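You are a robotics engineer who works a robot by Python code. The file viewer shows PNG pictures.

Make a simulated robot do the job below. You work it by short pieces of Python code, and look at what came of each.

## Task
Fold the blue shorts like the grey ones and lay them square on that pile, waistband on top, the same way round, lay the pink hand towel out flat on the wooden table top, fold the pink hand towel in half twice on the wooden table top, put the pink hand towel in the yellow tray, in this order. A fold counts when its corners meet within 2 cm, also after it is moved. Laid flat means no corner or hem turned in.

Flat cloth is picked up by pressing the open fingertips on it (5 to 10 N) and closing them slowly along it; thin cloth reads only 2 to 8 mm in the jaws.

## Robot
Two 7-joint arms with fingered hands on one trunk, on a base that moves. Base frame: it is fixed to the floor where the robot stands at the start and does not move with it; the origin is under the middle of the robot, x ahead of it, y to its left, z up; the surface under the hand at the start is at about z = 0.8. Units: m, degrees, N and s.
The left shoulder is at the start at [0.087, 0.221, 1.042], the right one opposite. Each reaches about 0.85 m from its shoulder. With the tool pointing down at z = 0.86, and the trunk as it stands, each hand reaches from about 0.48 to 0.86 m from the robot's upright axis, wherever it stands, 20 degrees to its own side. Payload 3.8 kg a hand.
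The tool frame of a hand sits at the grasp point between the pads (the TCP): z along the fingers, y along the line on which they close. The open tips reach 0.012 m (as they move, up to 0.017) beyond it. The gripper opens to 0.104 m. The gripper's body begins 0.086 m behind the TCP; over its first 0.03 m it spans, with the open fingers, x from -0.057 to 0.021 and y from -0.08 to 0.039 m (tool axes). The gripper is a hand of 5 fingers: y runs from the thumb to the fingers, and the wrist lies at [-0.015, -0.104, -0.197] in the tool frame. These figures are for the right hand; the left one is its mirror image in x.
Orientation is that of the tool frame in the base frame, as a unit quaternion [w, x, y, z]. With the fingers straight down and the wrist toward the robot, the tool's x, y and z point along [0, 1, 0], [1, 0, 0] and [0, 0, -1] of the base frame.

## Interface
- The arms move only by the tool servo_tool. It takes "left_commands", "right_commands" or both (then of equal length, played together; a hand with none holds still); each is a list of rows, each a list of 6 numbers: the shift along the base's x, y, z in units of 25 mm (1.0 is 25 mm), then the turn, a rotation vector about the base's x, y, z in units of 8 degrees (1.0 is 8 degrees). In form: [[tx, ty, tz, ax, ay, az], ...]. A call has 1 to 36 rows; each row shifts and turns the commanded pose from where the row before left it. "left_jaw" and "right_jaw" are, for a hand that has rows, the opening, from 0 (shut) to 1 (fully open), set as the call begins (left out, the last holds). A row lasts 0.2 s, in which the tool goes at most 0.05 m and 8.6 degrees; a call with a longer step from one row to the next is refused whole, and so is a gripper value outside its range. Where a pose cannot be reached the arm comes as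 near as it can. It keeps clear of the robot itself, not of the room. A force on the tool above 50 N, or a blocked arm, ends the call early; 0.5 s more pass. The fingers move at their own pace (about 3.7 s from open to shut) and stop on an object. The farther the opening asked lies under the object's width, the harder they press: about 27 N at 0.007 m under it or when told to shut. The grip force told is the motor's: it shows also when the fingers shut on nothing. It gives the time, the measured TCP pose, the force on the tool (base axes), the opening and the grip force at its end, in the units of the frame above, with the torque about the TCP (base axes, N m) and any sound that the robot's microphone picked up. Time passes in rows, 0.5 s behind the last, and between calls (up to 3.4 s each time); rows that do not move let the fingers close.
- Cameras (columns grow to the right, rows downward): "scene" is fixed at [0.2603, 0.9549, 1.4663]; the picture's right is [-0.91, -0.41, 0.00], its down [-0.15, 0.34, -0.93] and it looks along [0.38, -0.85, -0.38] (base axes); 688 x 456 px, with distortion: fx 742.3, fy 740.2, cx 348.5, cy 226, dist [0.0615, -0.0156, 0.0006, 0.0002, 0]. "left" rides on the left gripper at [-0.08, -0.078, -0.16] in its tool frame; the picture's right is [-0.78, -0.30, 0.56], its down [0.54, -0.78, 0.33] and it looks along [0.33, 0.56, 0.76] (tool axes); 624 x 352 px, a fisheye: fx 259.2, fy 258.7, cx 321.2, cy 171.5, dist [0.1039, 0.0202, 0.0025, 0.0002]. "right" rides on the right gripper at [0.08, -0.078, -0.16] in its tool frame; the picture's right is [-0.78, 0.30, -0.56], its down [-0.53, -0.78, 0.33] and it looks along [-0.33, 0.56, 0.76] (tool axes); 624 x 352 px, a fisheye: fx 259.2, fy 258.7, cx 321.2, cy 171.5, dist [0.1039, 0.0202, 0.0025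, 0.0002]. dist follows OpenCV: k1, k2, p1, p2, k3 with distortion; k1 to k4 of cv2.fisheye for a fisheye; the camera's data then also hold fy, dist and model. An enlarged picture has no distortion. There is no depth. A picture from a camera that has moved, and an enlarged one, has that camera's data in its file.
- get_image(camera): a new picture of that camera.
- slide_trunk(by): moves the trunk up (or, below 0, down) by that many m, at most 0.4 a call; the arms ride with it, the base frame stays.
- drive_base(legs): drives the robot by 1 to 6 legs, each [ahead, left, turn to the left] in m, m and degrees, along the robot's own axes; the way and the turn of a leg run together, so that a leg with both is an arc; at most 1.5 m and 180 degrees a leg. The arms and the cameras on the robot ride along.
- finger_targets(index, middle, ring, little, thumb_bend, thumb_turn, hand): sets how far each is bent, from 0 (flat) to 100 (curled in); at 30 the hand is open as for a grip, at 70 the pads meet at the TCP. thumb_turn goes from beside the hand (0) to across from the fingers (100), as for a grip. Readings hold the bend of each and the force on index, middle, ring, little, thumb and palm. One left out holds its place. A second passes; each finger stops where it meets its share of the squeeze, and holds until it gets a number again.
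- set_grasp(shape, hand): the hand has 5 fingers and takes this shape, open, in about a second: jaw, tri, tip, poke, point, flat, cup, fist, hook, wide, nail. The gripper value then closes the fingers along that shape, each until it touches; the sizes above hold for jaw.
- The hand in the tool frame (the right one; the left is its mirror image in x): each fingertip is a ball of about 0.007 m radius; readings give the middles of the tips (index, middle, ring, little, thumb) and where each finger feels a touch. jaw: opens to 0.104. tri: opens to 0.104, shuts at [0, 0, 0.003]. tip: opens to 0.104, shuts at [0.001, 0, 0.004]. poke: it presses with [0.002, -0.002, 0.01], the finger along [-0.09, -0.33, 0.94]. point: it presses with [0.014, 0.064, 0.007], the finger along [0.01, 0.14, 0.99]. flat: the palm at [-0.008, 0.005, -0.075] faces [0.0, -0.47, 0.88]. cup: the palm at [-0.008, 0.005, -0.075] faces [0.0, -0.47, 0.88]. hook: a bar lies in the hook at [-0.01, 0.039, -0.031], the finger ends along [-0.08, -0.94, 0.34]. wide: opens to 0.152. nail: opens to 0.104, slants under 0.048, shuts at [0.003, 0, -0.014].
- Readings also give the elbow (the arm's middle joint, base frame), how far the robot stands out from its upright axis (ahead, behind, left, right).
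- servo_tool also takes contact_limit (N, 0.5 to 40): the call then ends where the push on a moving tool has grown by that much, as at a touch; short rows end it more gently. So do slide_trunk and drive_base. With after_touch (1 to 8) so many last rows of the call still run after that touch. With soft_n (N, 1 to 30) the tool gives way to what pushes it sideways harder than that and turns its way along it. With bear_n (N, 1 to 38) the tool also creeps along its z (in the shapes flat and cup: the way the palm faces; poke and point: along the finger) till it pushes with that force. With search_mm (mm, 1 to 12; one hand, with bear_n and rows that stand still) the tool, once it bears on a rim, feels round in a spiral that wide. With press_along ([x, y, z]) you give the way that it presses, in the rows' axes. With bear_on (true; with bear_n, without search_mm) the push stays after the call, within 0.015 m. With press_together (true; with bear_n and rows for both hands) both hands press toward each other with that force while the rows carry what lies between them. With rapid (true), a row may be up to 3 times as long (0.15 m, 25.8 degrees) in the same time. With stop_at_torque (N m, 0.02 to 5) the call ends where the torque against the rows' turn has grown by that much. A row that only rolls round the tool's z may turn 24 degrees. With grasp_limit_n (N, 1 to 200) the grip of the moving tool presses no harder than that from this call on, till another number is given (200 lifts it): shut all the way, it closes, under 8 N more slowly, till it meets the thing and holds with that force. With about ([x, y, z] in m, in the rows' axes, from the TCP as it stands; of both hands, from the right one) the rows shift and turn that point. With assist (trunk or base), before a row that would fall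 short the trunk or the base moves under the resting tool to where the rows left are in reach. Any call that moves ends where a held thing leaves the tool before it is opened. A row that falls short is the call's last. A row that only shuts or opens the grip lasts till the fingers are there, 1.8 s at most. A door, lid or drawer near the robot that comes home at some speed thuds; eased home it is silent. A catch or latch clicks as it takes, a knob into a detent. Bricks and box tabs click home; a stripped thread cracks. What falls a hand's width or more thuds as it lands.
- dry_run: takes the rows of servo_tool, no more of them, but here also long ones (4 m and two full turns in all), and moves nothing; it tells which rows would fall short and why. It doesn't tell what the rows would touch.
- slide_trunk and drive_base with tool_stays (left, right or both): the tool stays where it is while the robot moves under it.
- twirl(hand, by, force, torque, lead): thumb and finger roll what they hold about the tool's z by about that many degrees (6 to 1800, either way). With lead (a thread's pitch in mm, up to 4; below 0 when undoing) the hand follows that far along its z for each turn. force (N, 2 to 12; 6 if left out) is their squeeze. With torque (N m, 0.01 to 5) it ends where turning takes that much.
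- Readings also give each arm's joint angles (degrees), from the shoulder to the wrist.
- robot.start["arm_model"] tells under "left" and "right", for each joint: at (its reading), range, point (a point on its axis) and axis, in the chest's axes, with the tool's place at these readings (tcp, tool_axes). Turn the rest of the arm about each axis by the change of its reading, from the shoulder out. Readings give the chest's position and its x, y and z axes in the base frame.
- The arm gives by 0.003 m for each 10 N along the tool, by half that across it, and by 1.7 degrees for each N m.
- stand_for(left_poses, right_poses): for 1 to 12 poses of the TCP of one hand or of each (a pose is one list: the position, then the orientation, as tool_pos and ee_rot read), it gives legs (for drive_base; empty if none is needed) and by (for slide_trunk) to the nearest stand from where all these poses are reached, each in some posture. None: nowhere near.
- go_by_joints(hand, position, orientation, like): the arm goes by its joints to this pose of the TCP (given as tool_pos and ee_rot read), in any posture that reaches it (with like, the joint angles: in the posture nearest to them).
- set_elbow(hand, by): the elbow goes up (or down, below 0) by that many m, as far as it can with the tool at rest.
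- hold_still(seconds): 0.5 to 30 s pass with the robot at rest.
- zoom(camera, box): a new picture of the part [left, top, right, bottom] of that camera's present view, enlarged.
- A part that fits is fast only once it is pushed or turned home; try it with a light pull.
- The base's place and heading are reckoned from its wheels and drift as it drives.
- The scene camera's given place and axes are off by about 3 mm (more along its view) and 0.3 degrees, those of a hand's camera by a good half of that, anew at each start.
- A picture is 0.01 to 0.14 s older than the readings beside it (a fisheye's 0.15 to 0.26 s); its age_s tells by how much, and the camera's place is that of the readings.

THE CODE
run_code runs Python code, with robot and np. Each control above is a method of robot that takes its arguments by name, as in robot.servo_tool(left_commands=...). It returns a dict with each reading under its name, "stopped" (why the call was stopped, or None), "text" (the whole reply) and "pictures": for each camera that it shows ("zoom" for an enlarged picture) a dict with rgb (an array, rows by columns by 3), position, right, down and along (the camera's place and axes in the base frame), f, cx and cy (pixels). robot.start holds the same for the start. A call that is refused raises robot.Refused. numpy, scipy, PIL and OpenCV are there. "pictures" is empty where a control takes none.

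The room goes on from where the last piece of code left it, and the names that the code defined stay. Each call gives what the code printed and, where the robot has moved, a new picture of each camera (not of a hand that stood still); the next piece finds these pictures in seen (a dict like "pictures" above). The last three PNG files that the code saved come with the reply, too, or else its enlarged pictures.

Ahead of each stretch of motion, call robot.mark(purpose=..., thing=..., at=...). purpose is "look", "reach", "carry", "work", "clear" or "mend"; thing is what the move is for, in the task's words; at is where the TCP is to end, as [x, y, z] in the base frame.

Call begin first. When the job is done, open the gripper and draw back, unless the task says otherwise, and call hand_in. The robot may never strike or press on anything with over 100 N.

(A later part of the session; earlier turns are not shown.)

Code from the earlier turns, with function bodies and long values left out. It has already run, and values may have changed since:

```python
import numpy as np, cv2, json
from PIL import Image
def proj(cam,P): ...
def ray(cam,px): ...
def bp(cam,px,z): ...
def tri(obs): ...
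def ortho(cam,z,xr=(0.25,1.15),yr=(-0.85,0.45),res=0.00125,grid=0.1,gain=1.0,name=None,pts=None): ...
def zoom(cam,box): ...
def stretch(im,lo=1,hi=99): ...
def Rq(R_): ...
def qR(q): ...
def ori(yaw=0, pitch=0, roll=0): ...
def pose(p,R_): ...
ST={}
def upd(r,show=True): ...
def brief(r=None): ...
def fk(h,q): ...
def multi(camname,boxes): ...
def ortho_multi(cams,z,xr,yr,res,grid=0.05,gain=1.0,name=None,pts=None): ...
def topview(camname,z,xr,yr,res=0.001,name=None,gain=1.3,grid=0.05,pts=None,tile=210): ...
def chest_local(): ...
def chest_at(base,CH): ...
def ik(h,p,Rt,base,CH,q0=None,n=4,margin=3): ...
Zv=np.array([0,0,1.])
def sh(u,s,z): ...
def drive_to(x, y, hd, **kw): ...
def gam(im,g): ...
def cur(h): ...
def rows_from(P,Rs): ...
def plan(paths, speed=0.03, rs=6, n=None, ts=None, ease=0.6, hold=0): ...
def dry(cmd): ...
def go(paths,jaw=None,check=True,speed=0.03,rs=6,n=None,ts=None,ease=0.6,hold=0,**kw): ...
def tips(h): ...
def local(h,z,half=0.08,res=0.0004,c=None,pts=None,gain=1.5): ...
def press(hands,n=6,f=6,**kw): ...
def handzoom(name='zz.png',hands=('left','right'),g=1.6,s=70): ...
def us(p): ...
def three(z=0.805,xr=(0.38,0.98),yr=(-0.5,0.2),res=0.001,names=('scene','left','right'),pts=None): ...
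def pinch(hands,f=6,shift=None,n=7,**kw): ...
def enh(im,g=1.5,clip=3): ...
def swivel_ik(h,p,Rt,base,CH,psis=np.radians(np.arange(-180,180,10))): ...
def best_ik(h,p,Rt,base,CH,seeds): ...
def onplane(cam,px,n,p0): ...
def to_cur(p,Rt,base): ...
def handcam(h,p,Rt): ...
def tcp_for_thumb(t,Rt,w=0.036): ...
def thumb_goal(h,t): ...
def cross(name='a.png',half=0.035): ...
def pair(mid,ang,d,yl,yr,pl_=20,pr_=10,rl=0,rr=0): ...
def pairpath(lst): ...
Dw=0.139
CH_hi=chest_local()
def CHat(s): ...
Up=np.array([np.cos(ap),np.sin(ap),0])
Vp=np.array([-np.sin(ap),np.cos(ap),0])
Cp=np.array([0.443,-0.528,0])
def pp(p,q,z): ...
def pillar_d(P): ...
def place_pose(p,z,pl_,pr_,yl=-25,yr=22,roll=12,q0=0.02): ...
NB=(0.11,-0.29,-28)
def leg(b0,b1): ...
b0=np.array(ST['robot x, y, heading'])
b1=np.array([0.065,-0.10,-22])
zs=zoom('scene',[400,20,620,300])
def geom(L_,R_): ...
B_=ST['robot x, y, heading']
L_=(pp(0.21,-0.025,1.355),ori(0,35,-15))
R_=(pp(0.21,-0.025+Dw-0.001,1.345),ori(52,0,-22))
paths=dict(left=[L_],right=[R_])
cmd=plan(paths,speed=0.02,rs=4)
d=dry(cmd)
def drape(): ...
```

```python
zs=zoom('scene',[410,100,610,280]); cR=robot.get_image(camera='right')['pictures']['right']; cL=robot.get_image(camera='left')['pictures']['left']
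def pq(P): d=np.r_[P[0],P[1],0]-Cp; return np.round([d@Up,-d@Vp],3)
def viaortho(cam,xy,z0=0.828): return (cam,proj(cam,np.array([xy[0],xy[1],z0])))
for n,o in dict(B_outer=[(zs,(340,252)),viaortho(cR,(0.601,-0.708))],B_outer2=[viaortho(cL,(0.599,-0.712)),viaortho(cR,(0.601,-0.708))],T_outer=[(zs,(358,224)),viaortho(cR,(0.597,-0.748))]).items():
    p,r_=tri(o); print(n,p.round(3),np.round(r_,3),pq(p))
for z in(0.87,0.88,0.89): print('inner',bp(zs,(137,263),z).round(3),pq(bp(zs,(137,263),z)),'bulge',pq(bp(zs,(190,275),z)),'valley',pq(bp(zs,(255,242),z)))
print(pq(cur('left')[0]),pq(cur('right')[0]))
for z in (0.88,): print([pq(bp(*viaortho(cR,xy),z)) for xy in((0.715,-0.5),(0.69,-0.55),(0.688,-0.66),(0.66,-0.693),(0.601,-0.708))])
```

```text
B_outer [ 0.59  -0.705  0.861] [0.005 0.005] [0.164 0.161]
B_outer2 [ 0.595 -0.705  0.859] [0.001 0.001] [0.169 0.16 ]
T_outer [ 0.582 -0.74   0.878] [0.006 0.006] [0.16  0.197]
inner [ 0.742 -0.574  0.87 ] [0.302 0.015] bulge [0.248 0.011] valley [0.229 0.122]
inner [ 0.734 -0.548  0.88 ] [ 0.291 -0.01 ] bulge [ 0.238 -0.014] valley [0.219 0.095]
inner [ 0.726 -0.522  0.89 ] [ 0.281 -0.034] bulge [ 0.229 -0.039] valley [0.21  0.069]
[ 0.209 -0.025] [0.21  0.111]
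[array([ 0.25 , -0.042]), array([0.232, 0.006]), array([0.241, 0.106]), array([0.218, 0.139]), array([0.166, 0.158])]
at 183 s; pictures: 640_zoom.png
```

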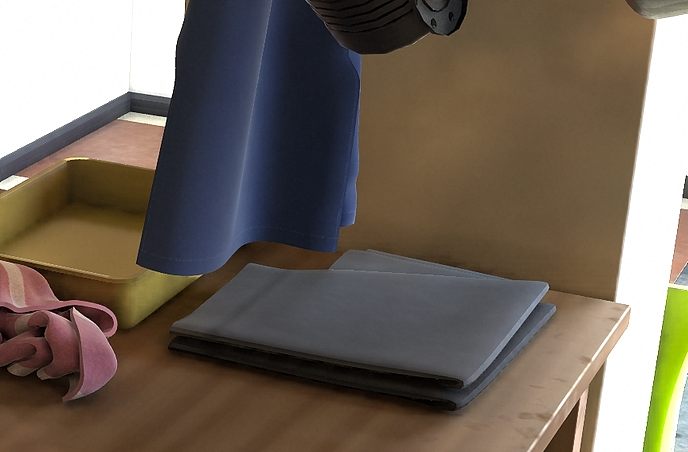

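```python
Dw=0.136
def band(p,q,z,rot,yl,pl_,rl,yr,pr_,rr,tilt=0.0):
    a=np.radians(rot); e=Vp*np.cos(a)-Up*np.sin(a); m=pp(p,q,z)
    return (m+e*Dw/2+Zv*tilt/2,ori(yl,pl_,rl)),(m-e*Dw/2-Zv*tilt/2,ori(yr,pr_,rr))
K=band(0.222,0.10,1.328,24,14,35,-15,62,-10,-22,0.003); print(geom(*K))
paths=pairpath([K]); cmd=plan(paths,speed=0.015,rs=3); d=dry(cmd)
Bq=best_ik('right',*K[1],B_,CH_hi,[ST['right_joint angles']]); print(Bq,pillar_d(Bq[2]))
```

```text
wristR [ 0.589 -0.748  1.53 ] pillar 0.098 camdist 0.070 camR-wristL 0.170 camL-wristR 0.172
DRY right hand would fall short: row 4, 5, 6, 7 (row 4: the arm is stretched; short by 0.01 m and 2.0 degrees; no clear posture reaches the last pose from here; it does with the base 0.1 m ahead and 0.0 to the left; it does with the tool turned by [-14.0, -26.0, 5.0] degrees about the base axes; with assist the robot looks for a place from which the rows are in reach)
left fingertips at the last pose, as now bent (base frame): [[0.64, -0.592, 1.331], [0.635, -0.573, 1.324], [0.63, -0.558, 1.324], [0.623, -0.541, 1.332], [0.63, -0.586, 1.324]]
right fingertips at the last pose, as now bent (base frame): [[0.67, -0.71, 1.321], [0.693, -0.709, 1.321], [0.7, -0.724, 1.336], [0.71, -0.724, 1.353], [0.681, -0.71, 1.327]]
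(np.float64(0.025301842692494487), array([105.88174551,   1.01194477, -56.68500118,  10.92641757,
        83.58146198, -82.28504971, -87.3707868 ]), array([ 0.27125945, -0.60512694,  1.41436783])) 0.2187660748651925
at 183 s; pictures: scene
```

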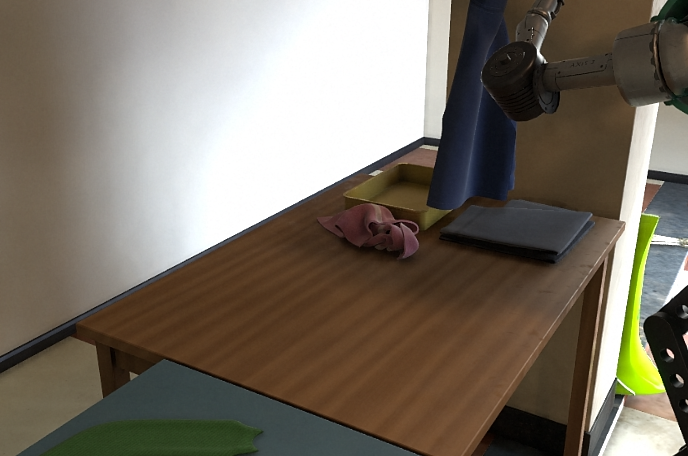

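```python
a=robot.get_image(camera='scene')['pictures']['scene']
Image.fromarray(gam(a['rgb'],1.3)).resize((1376,912)).save('a.png')
zs=zoom('scene',[400,20,640,280]); Image.fromarray(gam(zs['rgb'],1.5)).save('b.png')
ims=[gam(robot.get_image(camera=h)['pictures'][h]['rgb'],1.4) for h in('left','right')]
Image.fromarray(np.vstack(ims)).resize((1248,1408)).save('c.png')
print({k:ST[k] for k in ST if 'force' in k or 'grip' in k or 'width' in k or 'open' in k})
```

```text
{'left_wrist_force': [-0.2, -4.7, -1.6], 'left_grip_width': 0.0, 'left_grasp_force': 27.1, 'left_finger forces': [0.0, 0.0, 0.1, 0.0, 0.0, 0.0], 'right_wrist_force': [-0.4, 4.7, 0.1], 'right_grip_width': 0.0, 'right_grasp_force': 26.5, 'right_finger forces': [0.0, 0.0, 0.1, 0.0, 0.1, 0.0], 'left_mean force': [-0.18, -4.67, -1.71], 'right_mean force': [-0.41, 4.58, -0.03]}
at 183 s; pictures: a.png, b.png, c.png
```

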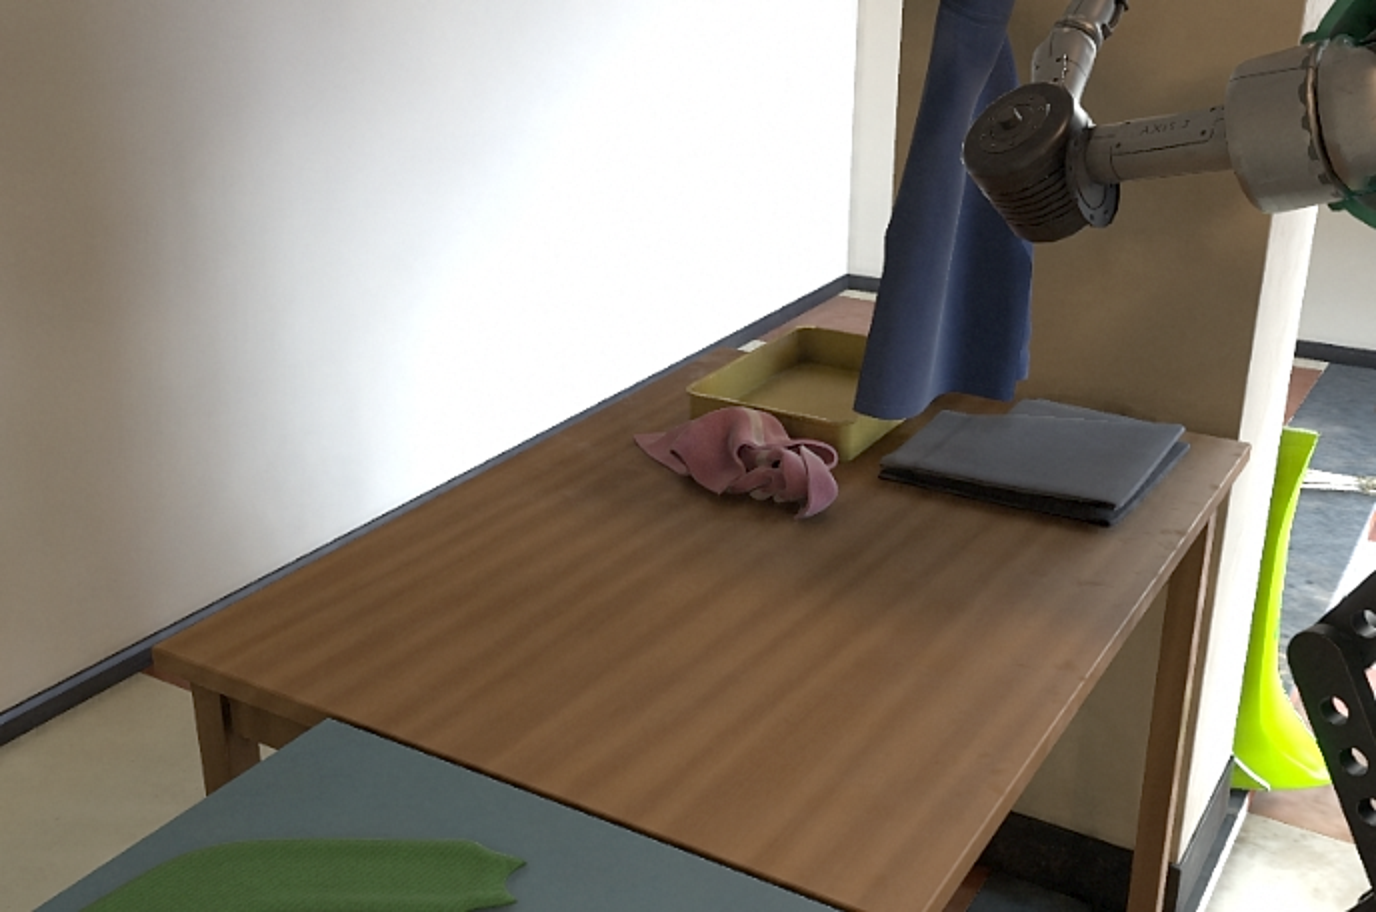

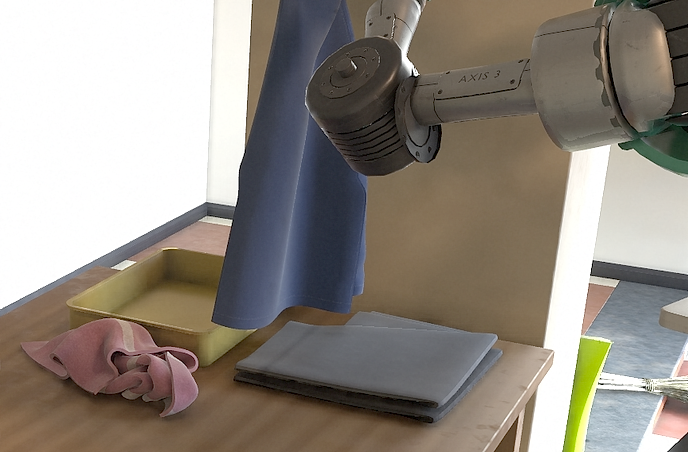

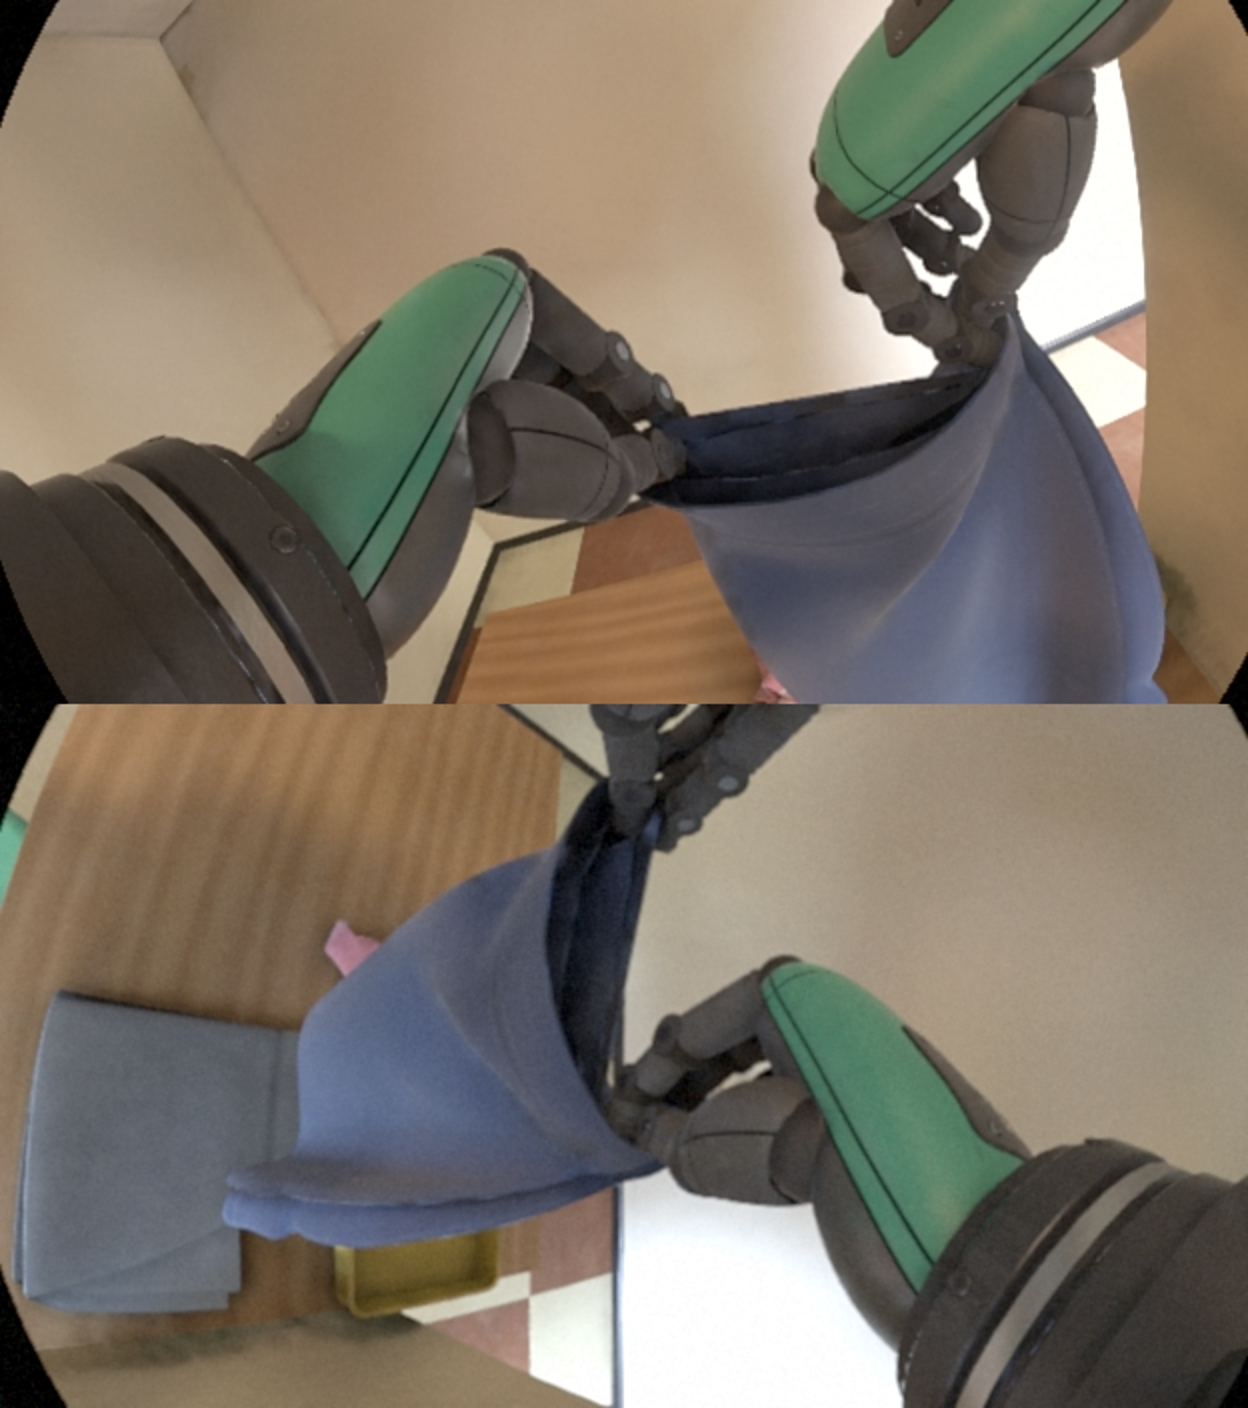

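```python
for args in [(0.205,0.095,1.335,20,8,35,-15,58,0,-22,0.002),(0.205,0.095,1.335,20,8,35,-15,52,5,-22,0.002),(0.20,0.095,1.335,18,5,35,-15,50,8,-20,0.002),(0.215,0.095,1.335,20,8,38,-15,50,10,-22,0.002)]:
    L_,R_=band(*args)
    print(args,geom(L_,R_))
    r=robot.dry_run(**plan(dict(left=[L_],right=[R_])))
    print('   ',r['text'][:300])
print(geom(cur('left'),cur('right')))
```

```text
(0.205, 0.095, 1.335, 20, 8, 35, -15, 58, 0, -22, 0.002) wristR [ 0.548 -0.766  1.522] pillar 0.076 camdist 0.079 camR-wristL 0.184 camL-wristR 0.178
    right hand would fall short: row 4 (row 4: the arm is stretched; short by 0.007 m and 1.0 degrees; the last pose is in reach with the trunk moved by 0.05 m; with assist the robot looks for a place from which the rows are in reach)
left fingertips at the last pose, as now bent (base frame): [[0.628, 
(0.205, 0.095, 1.335, 20, 8, 35, -15, 52, 5, -22, 0.002) wristR [ 0.533 -0.767  1.512] pillar 0.072 camdist 0.069 camR-wristL 0.174 camL-wristR 0.168
    every row is in reach
left fingertips at the last pose, as now bent (base frame): [[0.628, -0.585, 1.337], [0.625, -0.566, 1.331], [0.62, -0.55, 1.331], [0.616, -0.532, 1.338], [0.618, -0.578, 1.331]]
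right fingertips at the last pose, as now bent (base frame): [[0.651, -0.703, 1.329], [0.674, -0.70
(0.2, 0.095, 1.335, 18, 5, 35, -15, 50, 8, -20, 0.002) wristR [ 0.523 -0.774  1.508] pillar 0.064 camdist 0.078 camR-wristL 0.183 camL-wristR 0.177
    every row is in reach
left fingertips at the last pose, as now bent (base frame): [[0.625, -0.584, 1.337], [0.623, -0.565, 1.331], [0.619, -0.549, 1.331], [0.616, -0.531, 1.338], [0.615, -0.577, 1.331]]
right fingertips at the last pose, as now bent (base frame): [[0.644, -0.702, 1.33], [0.667, -0.7
(0.215, 0.095, 1.335, 20, 8, 38, -15, 50, 10, -22, 0.002) wristR [ 0.531 -0.775  1.501] pillar 0.064 camdist 0.069 camR-wristL 0.174 camL-wristR 0.169
    every row is in reach
left fingertips at the last pose, as now bent (base frame): [[0.637, -0.586, 1.338], [0.635, -0.567, 1.331], [0.631, -0.551, 1.331], [0.626, -0.533, 1.338], [0.628, -0.579, 1.331]]
right fingertips at the last pose, as now bent (base frame): [[0.661, -0.703, 1.329], [0.684, -0.
wristR [ 0.53  -0.705  1.533] pillar 0.133 camdist 0.080 camR-wristL 0.183 camL-wristR 0.171
at 183 s; pictures: scene
```

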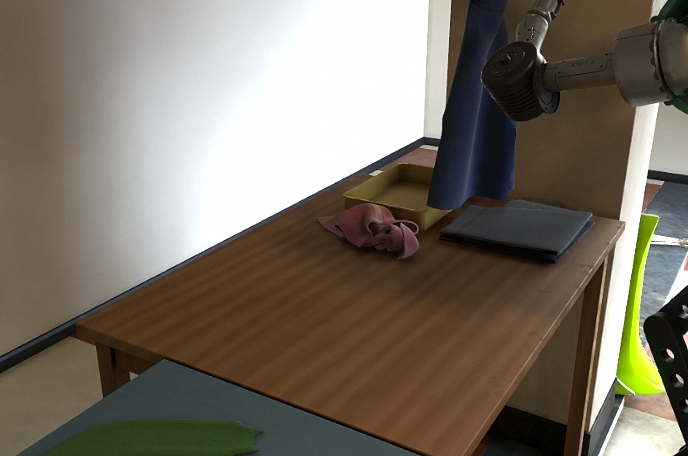

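```python
def gnum(L_,R_):
    (a,Ra),(b,Rb)=L_,R_
    wl=a+Ra@[0.015,-0.104,-0.197]; wr=b+Rb@[-0.015,-0.104,-0.197]; cl_=a+Ra@[-0.08,-0.078,-0.16]; cr_=b+Rb@[0.08,-0.078,-0.16]
    return pillar_d(wr),np.linalg.norm(cl_-cr_),min(np.linalg.norm(cr_-wl),np.linalg.norm(cl_-wr)),wr
import itertools
res=[]
for yl,pl_,rl,yr,pr_,rr in itertools.product([0,5,10],[35,42],[-15,-22],[45,52,58],[0,5,10],[-22,-28,-33]):
    L_,R_=band(0.21,0.085,1.335,18,yl,pl_,rl,yr,pr_,rr,-0.003)
    g=gnum(L_,R_)
    if g[0]>0.088 and g[1]>0.075 and g[2]>0.168:
        res.append(((yl,pl_,rl,yr,pr_,rr),np.round(g[:3],3)))
print(len(res))
ok=0
for a_,g in res[:60]:
    L_,R_=band(0.21,0.085,1.335,18,*a_,-0.003)
    r=robot.dry_run(**plan(dict(left=[L_],right=[R_])))
    if 'every row is in reach' in r['text']: print(a_,g,'OK')
```

```text
78
(0, 35, -15, 45, 0, -22) [0.109 0.075 0.176] OK
(0, 35, -15, 45, 5, -22) [0.096 0.075 0.175] OK
(0, 35, -15, 52, 0, -22) [0.096 0.089 0.188] OK
(0, 35, -15, 52, 0, -28) [0.105 0.076 0.169] OK
(0, 35, -15, 52, 5, -28) [0.092 0.08  0.171] OK
(0, 35, -15, 58, 0, -28) [0.093 0.091 0.181] OK
(0, 35, -22, 45, 0, -22) [0.109 0.093 0.192] OK
(0, 35, -22, 45, 0, -28) [0.121 0.08  0.172] OK
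(0, 35, -22, 45, 5, -22) [0.096 0.095 0.192] OK
(0, 35, -22, 45, 5, -28) [0.108 0.083 0.173] OK
(0, 35, -22, 45, 10, -28) [0.097 0.087 0.175] OK
(0, 35, -22, 52, 0, -22) [0.096 0.108 0.205] OK
(0, 35, -22, 52, 0, -28) [0.105 0.096 0.186] OK
(0, 35, -22, 52, 0, -33) [0.113 0.089 0.17 ] OK
(0, 35, -22, 52, 5, -28) [0.092 0.101 0.189] OK
(0, 35, -22, 52, 5, -33) [0.101 0.095 0.174] OK
(0, 35, -22, 52, 10, -33) [0.089 0.101 0.178] OK
(0, 35, -22, 58, 0, -28) [0.093 0.112 0.198] OK
(0, 35, -22, 58, 0, -33) [0.1   0.106 0.184] OK
(0, 42, -15, 45, 0, -22) [0.109 0.09  0.186] OK
(0, 42, -15, 45, 5, -22) [0.096 0.088 0.187] OK
(0, 42, -15, 52, 0, -22) [0.096 0.101 0.2  ] OK
(0, 42, -15, 52, 0, -28) [0.105 0.085 0.185] OK
(0, 42, -15, 52, 5, -28) [0.092 0.086 0.185] OK
(0, 42, -15, 52, 5, -33) [0.101 0.076 0.169] OK
(0, 42, -15, 52, 10, -33) [0.089 0.079 0.17 ] OK
(0, 42, -15, 58, 0, -28) [0.093 0.099 0.196] OK
(0, 42, -15, 58, 0, -33) [0.1   0.089 0.181] OK
(0, 42, -22, 45, 0, -22) [0.109 0.105 0.205] OK
(0, 42, -22, 45, 0, -28) [0.121 0.089 0.187] OK
(0, 42, -22, 45, 0, -33) [0.13  0.078 0.171] OK
(0, 42, -22, 45, 5, -22) [0.096 0.105 0.206] OK
(0, 42, -22, 45, 5, -28) [0.108 0.09  0.186] OK
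(0, 42, -22, 45, 5, -33) [0.119 0.079 0.17 ] OK
(0, 42, -22, 45, 10, -28) [0.097 0.091 0.186] OK
(0, 42, -22, 45, 10, -33) [0.108 0.081 0.17 ] OK
(0, 42, -22, 52, 0, -22) [0.096 0.118 0.219] OK
(0, 42, -22, 52, 0, -28) [0.105 0.104 0.2  ] OK
(0, 42, -22, 52, 0, -33) [0.113 0.094 0.184] OK
(0, 42, -22, 52, 5, -28) [0.092 0.106 0.202] OK
(0, 42, -22, 52, 5, -33) [0.101 0.097 0.186] OK
(0, 42, -22, 52, 10, -33) [0.089 0.101 0.188] OK
(0, 42, -22, 58, 0, -28) [0.093 0.118 0.212] OK
(0, 42, -22, 58, 0, -33) [0.1   0.109 0.197] OK
(5, 35, -15, 58, 0, -28) [0.093 0.076 0.169] OK
(5, 35, -22, 45, 0, -22) [0.109 0.08  0.18 ] OK
(5, 35, -22, 45, 5, -22) [0.096 0.081 0.18 ] OK
(5, 35, -22, 52, 0, -22) [0.096 0.094 0.193] OK
(5, 35, -22, 52, 0, -28) [0.105 0.082 0.174] OK
(5, 35, -22, 52, 5, -28) [0.092 0.087 0.176] OK
(5, 35, -22, 58, 0, -28) [0.093 0.097 0.186] OK
(5, 35, -22, 58, 0, -33) [0.1   0.091 0.171] OK
(5, 42, -15, 45, 0, -22) [0.109 0.079 0.173] OK
(5, 42, -15, 52, 0, -22) [0.096 0.088 0.187] OK
(5, 42, -15, 58, 0, -28) [0.093 0.084 0.184] OK
(5, 42, -22, 45, 0, -22) [0.109 0.093 0.192] OK
(5, 42, -22, 45, 0, -28) [0.121 0.077 0.176] OK
(5, 42, -22, 45, 5, -22) [0.096 0.091 0.193] OK
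(5, 42, -22, 45, 5, -28) [0.108 0.076 0.174] OK
(5, 42, -22, 45, 10, -28) [0.097 0.076 0.173] OK
at 183 s; pictures: scene
```

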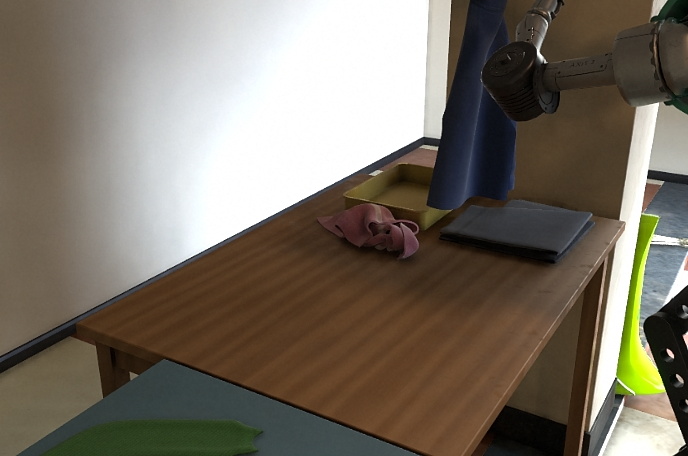

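```python
Dw=0.134
L_,R_=band(0.215,0.085,1.337,18,3,35,-18,52,0,-22,-0.003)
print(geom(L_,R_))
cmd=plan(dict(left=[L_],right=[R_]),speed=0.012)
r=robot.dry_run(**cmd); print(r['text'][:200])
if 'every row is in reach' in r['text']:
    robot.mark(purpose='carry',thing='blue shorts',at=[float(v) for v in R_[0]])
    go(dict(left=[L_],right=[R_]),speed=0.012,hold=3)
def look3():
    zs=zoom('scene',[400,100,620,290]); Image.fromarray(gam(zs['rgb'],1.6)).resize((1032,int(1032*zs['rgb'].shape[0]/zs['rgb'].shape[1]))).save('b.png')
    ps={h:robot.get_image(camera=h)['pictures'][h] for h in('left','right')}
    Image.fromarray(np.vstack([gam(ps[h]['rgb'],1.4) for h in ps])).resize((1248,1408)).save('c.png')
    return zs,ps
zs,ps=look3()
```

```text
wristR [ 0.551 -0.745  1.527] pillar 0.097 camdist 0.087 camR-wristL 0.190 camL-wristR 0.186
every row is in reach
left fingertips at the last pose, as now bent (base frame): [[0.64, -0.577, 1.337], [0.639, -0.558, 1.33], [0.637, -0.542, 1.329], [0.635, -0.523, 1.336], [0.631, -0.569, 1.33]]

extra {'left_mean force': [0.98, -3.31, -0.86], 'right_mean force': [-1.41, 3.44, -0.84], "left joints allow a turn about the tool's z of": [190.0, -50.0], "right joints allow a turn about the tool's z of": [0.0, 0.0], 'stops so far': 2}
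left [ 0.6351 -0.5681  1.3359] F [1.2, -3.3, -0.9] w 0.0 g 27.7 q [70.8, 5.5, -51.2, 94.7, -9.1, -100.5, 70.4] ff [0.0, 0.0, 0.1, 0.0, 0.1, 0.0]
right [ 0.6615 -0.6998  1.3382] F [-1.4, 3.5, -0.9] w 0.0 g 26.9 q [106.4, 0.6, -46.2, 9.3, 78.0, -81.5, -77.2] ff [0.0, 0.1, 0.0, 0.1, 0.1, 0.1]
base [0.1113, -0.2916, -28.1] t 185.0
left err [0.0009 0.0007 0.0004] elbow [0.4761, -0.2329, 1.241]
right err [-0.001  -0.     -0.0003] elbow [0.268, -0.6081, 1.4221]
at 185 s; pictures: scene, right, left, b.png, c.png
```

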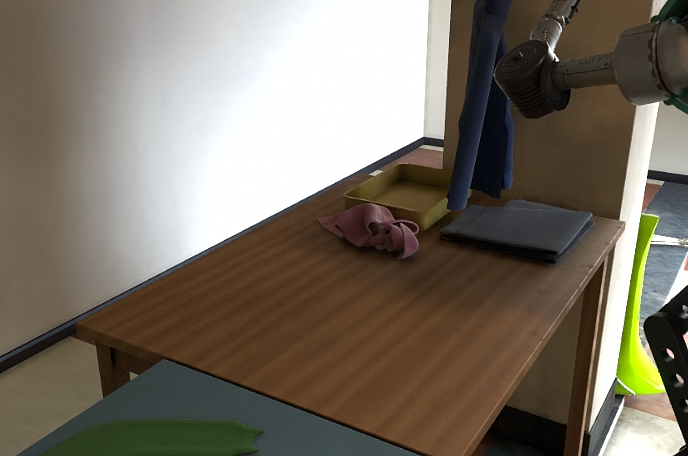

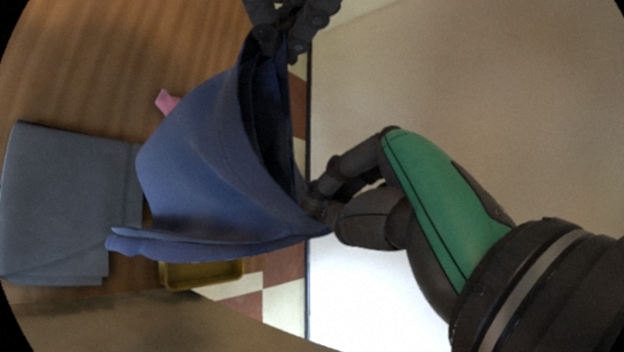

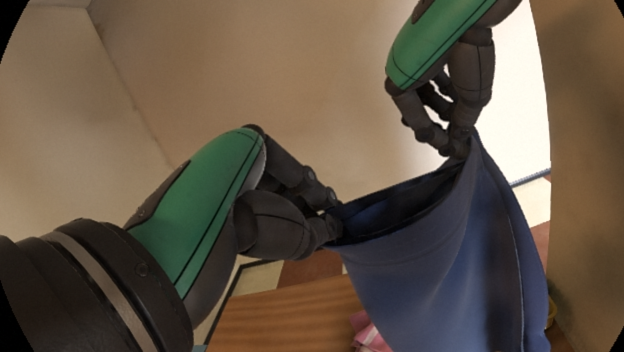

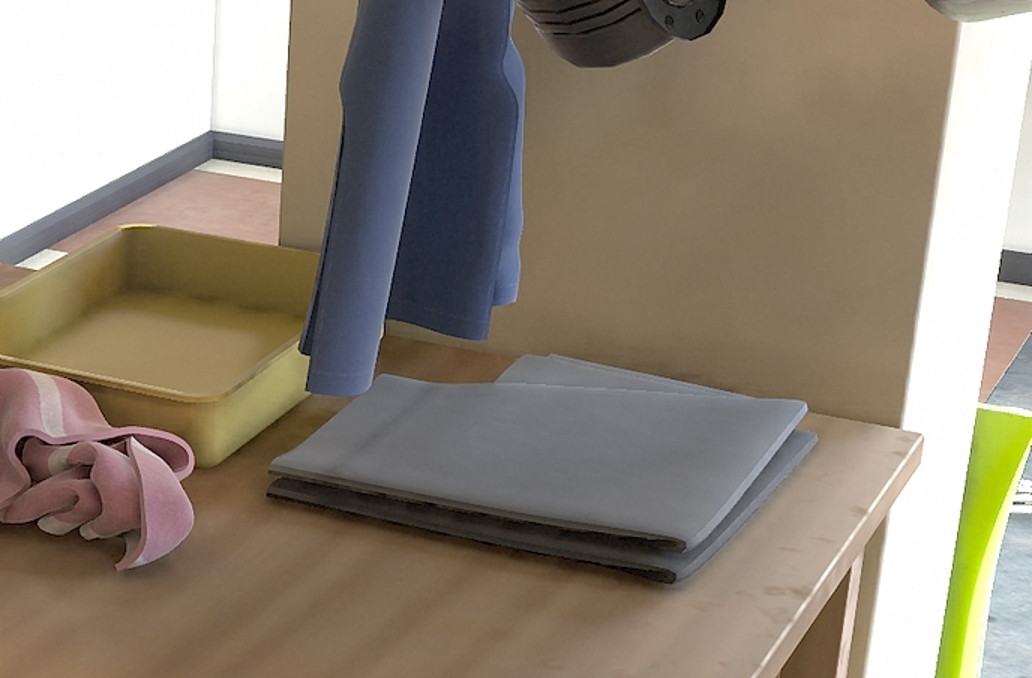

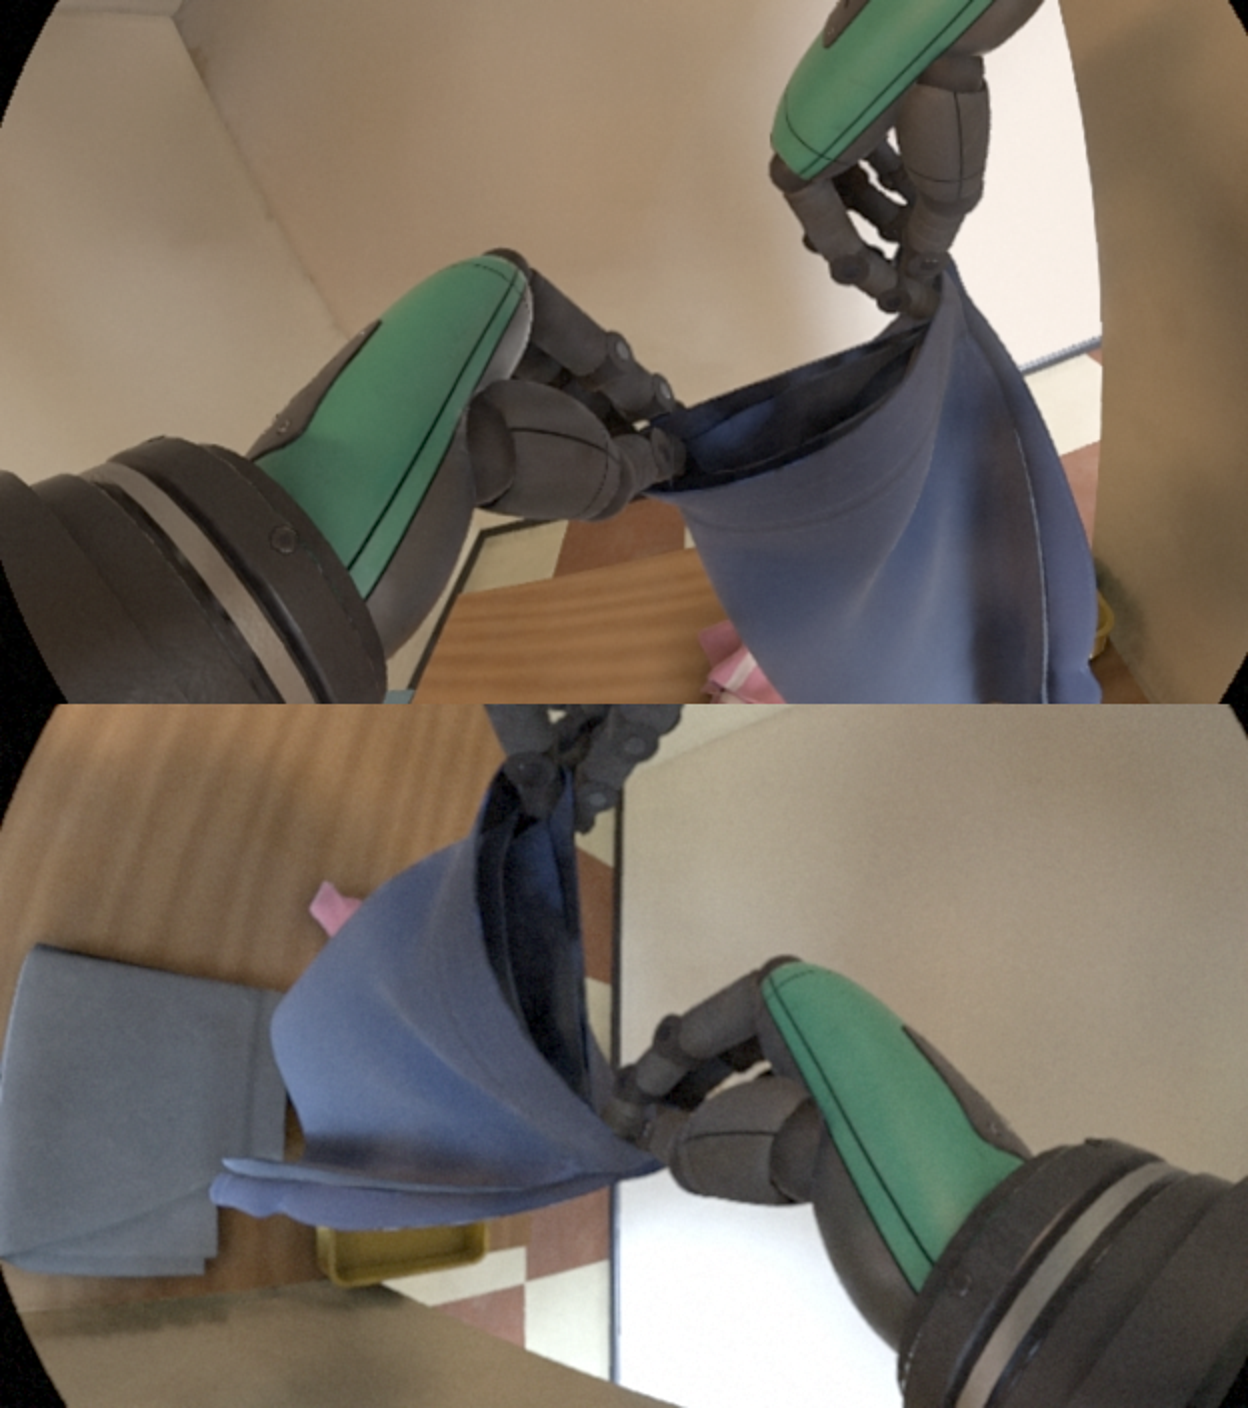

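```python
s=zs['rgb'].shape[1]/1032
for nm,a_,b_ in [('B',(487,338),(112,229.5)),('T',(517,302),(106.5,243))]:
    P=tri([(zs,np.array(a_)*s),(ps['right'],b_)]); P0=P[0] if isinstance(P,tuple) else P
    print(nm,P,pq(P0))
for z in (0.85,0.86,0.87):
    print(z,[pq(bp(zs,np.array(a_)*s,z)) for a_ in [(310,390),(300,352),(345,396),(370,390),(388,318),(440,333)]])
zr=zoom('right',[60,100,240,300]); Image.fromarray(gam(zr['rgb'],1.8)).save('a.png')
```

```text
B (array([ 0.61200008, -0.72962459,  0.8635966 ]), [np.float64(0.005767645254840201), np.float64(0.005767645254839943)]) [0.189 0.184]
T (array([ 0.59713763, -0.75181107,  0.88388298]), [np.float64(0.004576503682457809), np.float64(0.004576503682457887)]) [0.176 0.207]
0.85 [array([0.261, 0.065]), array([0.295, 0.129]), array([0.237, 0.066]), array([0.227, 0.085]), array([0.268, 0.225]), array([0.225, 0.213])]
0.86 [array([0.251, 0.041]), array([0.285, 0.104]), array([0.228, 0.042]), array([0.218, 0.06 ]), array([0.258, 0.198]), array([0.216, 0.186])]
0.87 [array([0.242, 0.016]), array([0.274, 0.078]), array([0.219, 0.017]), array([0.209, 0.035]), array([0.248, 0.17 ]), array([0.207, 0.159])]
at 189 s; pictures: a.png
```

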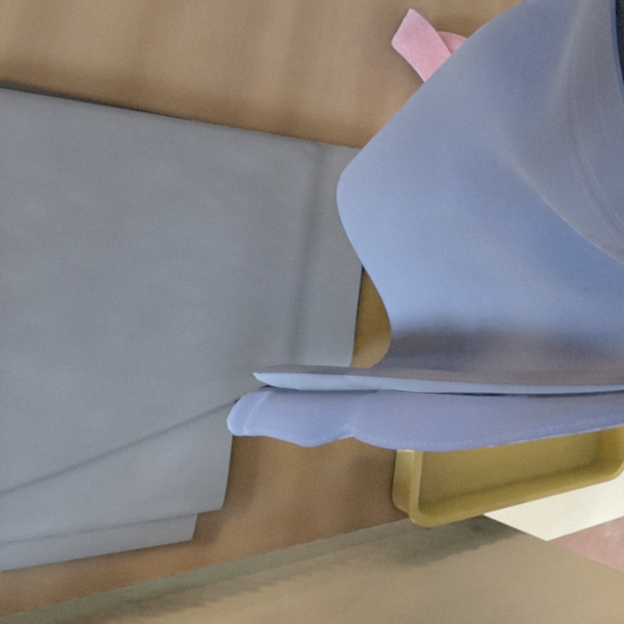

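```python
k1=band(0.19,0.088,1.297,16,2,34,-18,50,2,-22,-0.004)
k2=band(0.09,0.092,1.255,8,-8,30,-16,42,8,-22,-0.004)
for k in (k1,k2): print(geom(*k))
paths=dict(left=[k1[0],k2[0]],right=[k1[1],k2[1]])
r=robot.dry_run(**plan(paths,speed=0.015)); print(r['text'][:400])
if 'every row is in reach' in r['text']:
    robot.mark(purpose='work',thing='blue shorts',at=[float(v) for v in k2[1][0]])
    go(paths,speed=0.015,hold=2)
    zs,ps=look3()
    print(pillar_d(ST['right_elbow']))
```

```text
wristR [ 0.518 -0.747  1.484] pillar 0.091 camdist 0.084 camR-wristL 0.189 camL-wristR 0.183
wristR [ 0.39  -0.738  1.429] pillar 0.084 camdist 0.086 camR-wristL 0.191 camL-wristR 0.179
every row is in reach
left fingertips at the last pose, as now bent (base frame): [[0.524, -0.571, 1.254], [0.526, -0.552, 1.247], [0.526, -0.536, 1.246], [0.528, -0.518, 1.254], [0.516, -0.562, 1.248]]
right fingertips at the last pose, as now bent (base frame): [[0.525, -0.688, 1.253], [0.547, -0.696, 1.257], [0.545, -0.716, 1.268], [0.551, -0.723, 1.285], [0.534, -0.694, 1.26]]
extra {'left_mean force': [0.55, -1.89, -1.23], 'right_mean force': [-0.39, 1.72, -0.73], "left joints allow a turn about the tool's z of": [260.0, -30.0], "right joints allow a turn about the tool's z of": [190.0, -140.0], 'stops so far': 2}
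left [ 0.5208 -0.5615  1.253 ] F [0.5, -1.3, -1.2] w 0.0 g 26.7 q [58.5, 7.3, -57.5, 114.8, -8.6, -107.7, 72.9] ff [0.0, 0.0, 0.0, 0.0, 0.0, 0.1]
right [ 0.5274 -0.6962  1.2568] F [-0.4, 1.3, -0.7] w 0.0 g 27.2 q [66.0, 43.9, -38.2, 96.3, 79.2, -75.3, -36.0] ff [0.0, 0.0, 0.1, 0.1, 0.0, 0.0]
base [0.1113, -0.2916, -28.1] t 192.9
left err [0.0001 0.0002 0.    ] elbow [0.4569, -0.2141, 1.1811]
right err [ 0.0016 -0.0006 -0.0002] elbow [0.1139, -0.7611, 1.251]
0.225632488795386
at 193 s; pictures: scene, right, left, b.png, c.png
```

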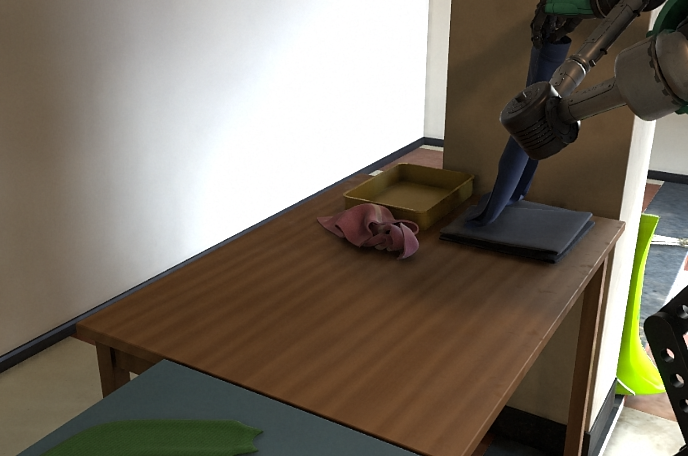

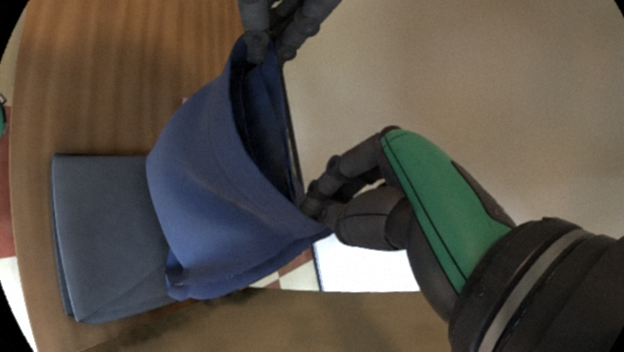

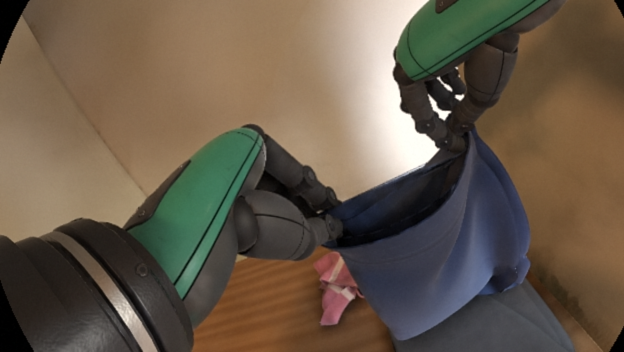

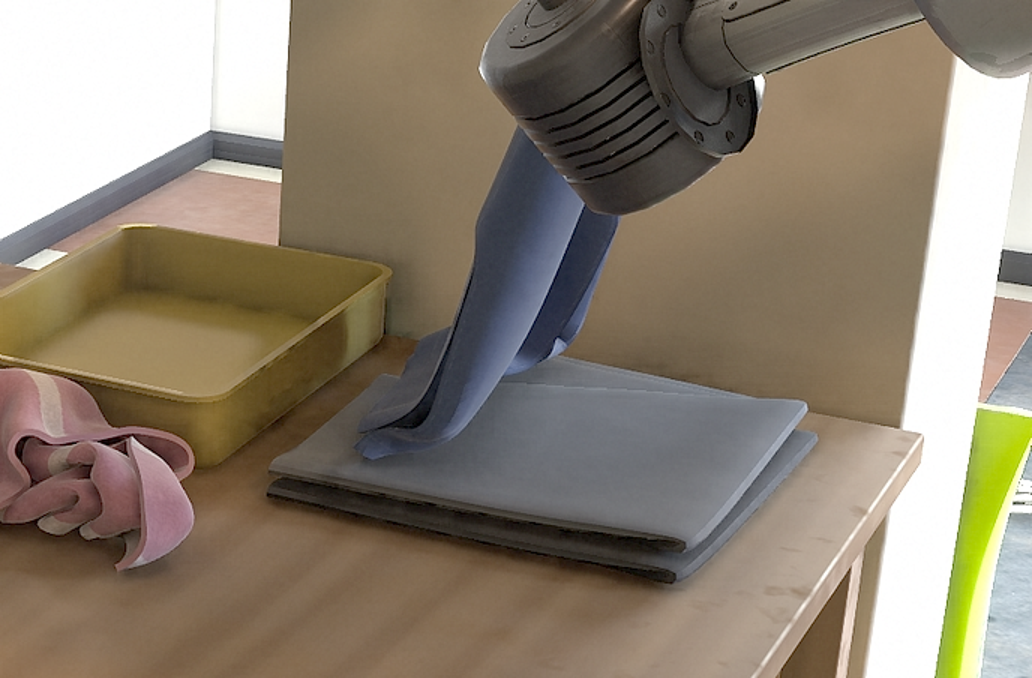

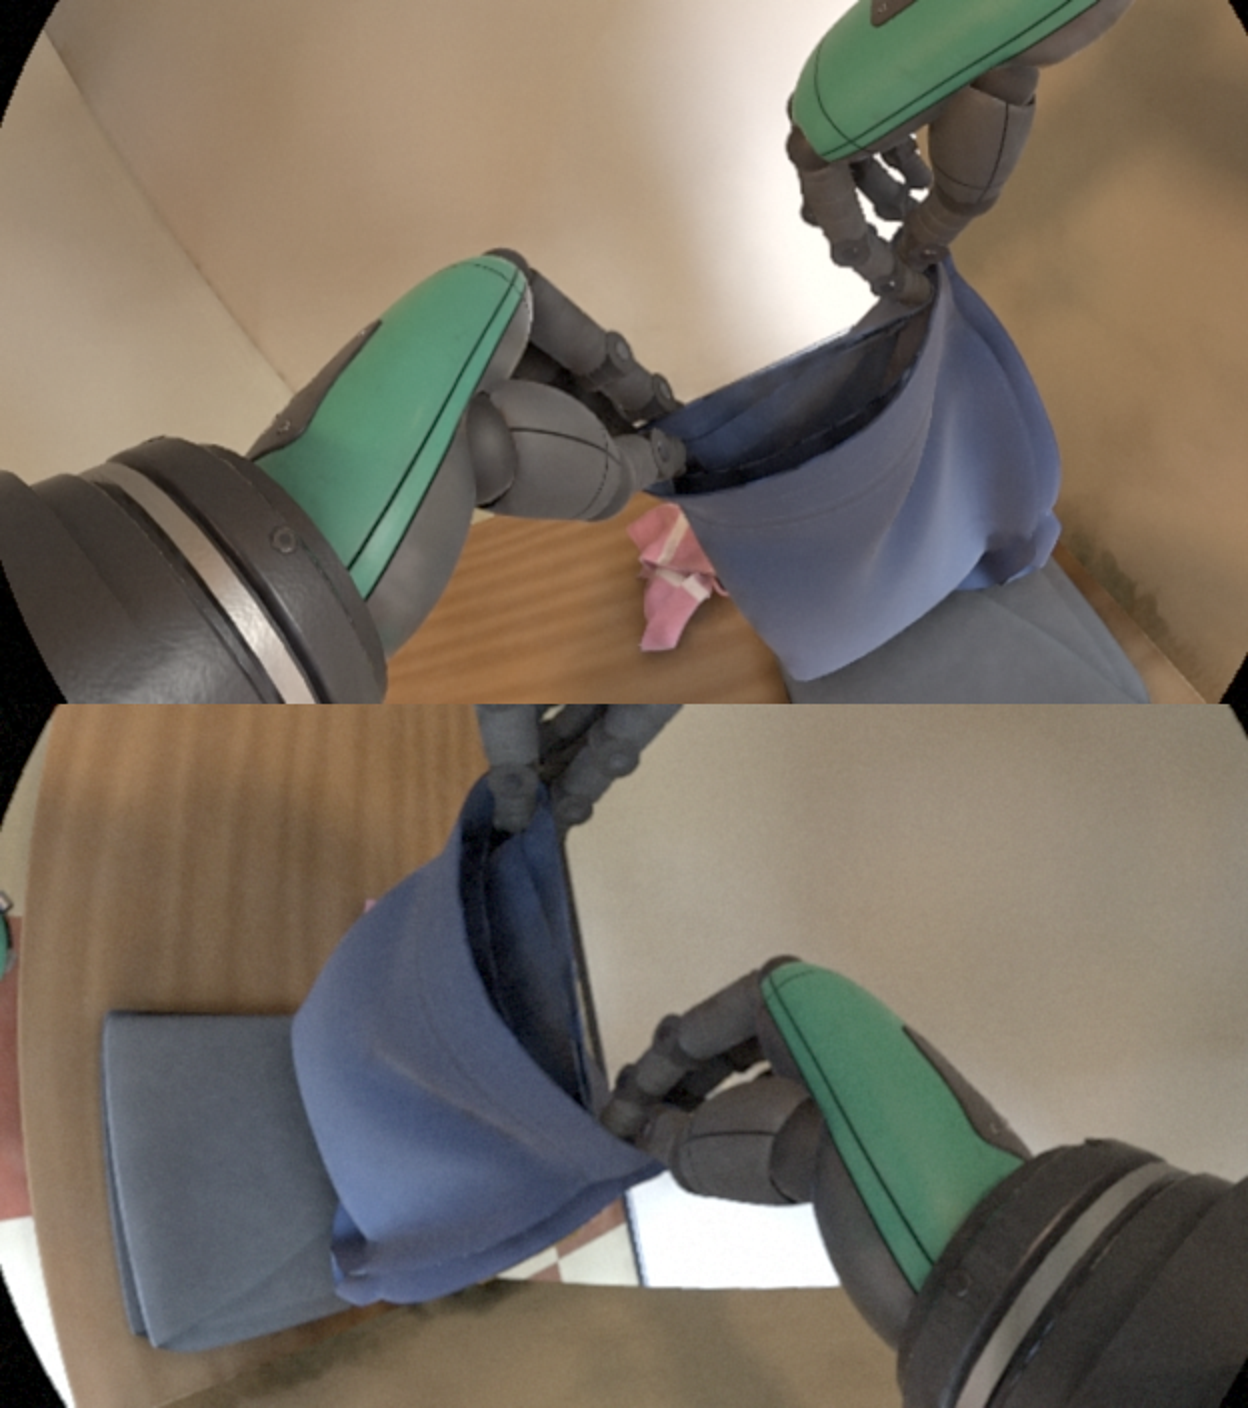

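```python
z1=zoom('left',[440,220,560,320]); z2=zoom('right',[130,220,250,320]); z3=zoom('scene',[460,160,550,235])
ims=[np.array(Image.fromarray(gam(z['rgb'],1.9)).resize((620,517))) for z in (z1,z2,z3)]
Image.fromarray(np.hstack(ims)).save('a.png')
```

```text
at 194 s; pictures: a.png
```

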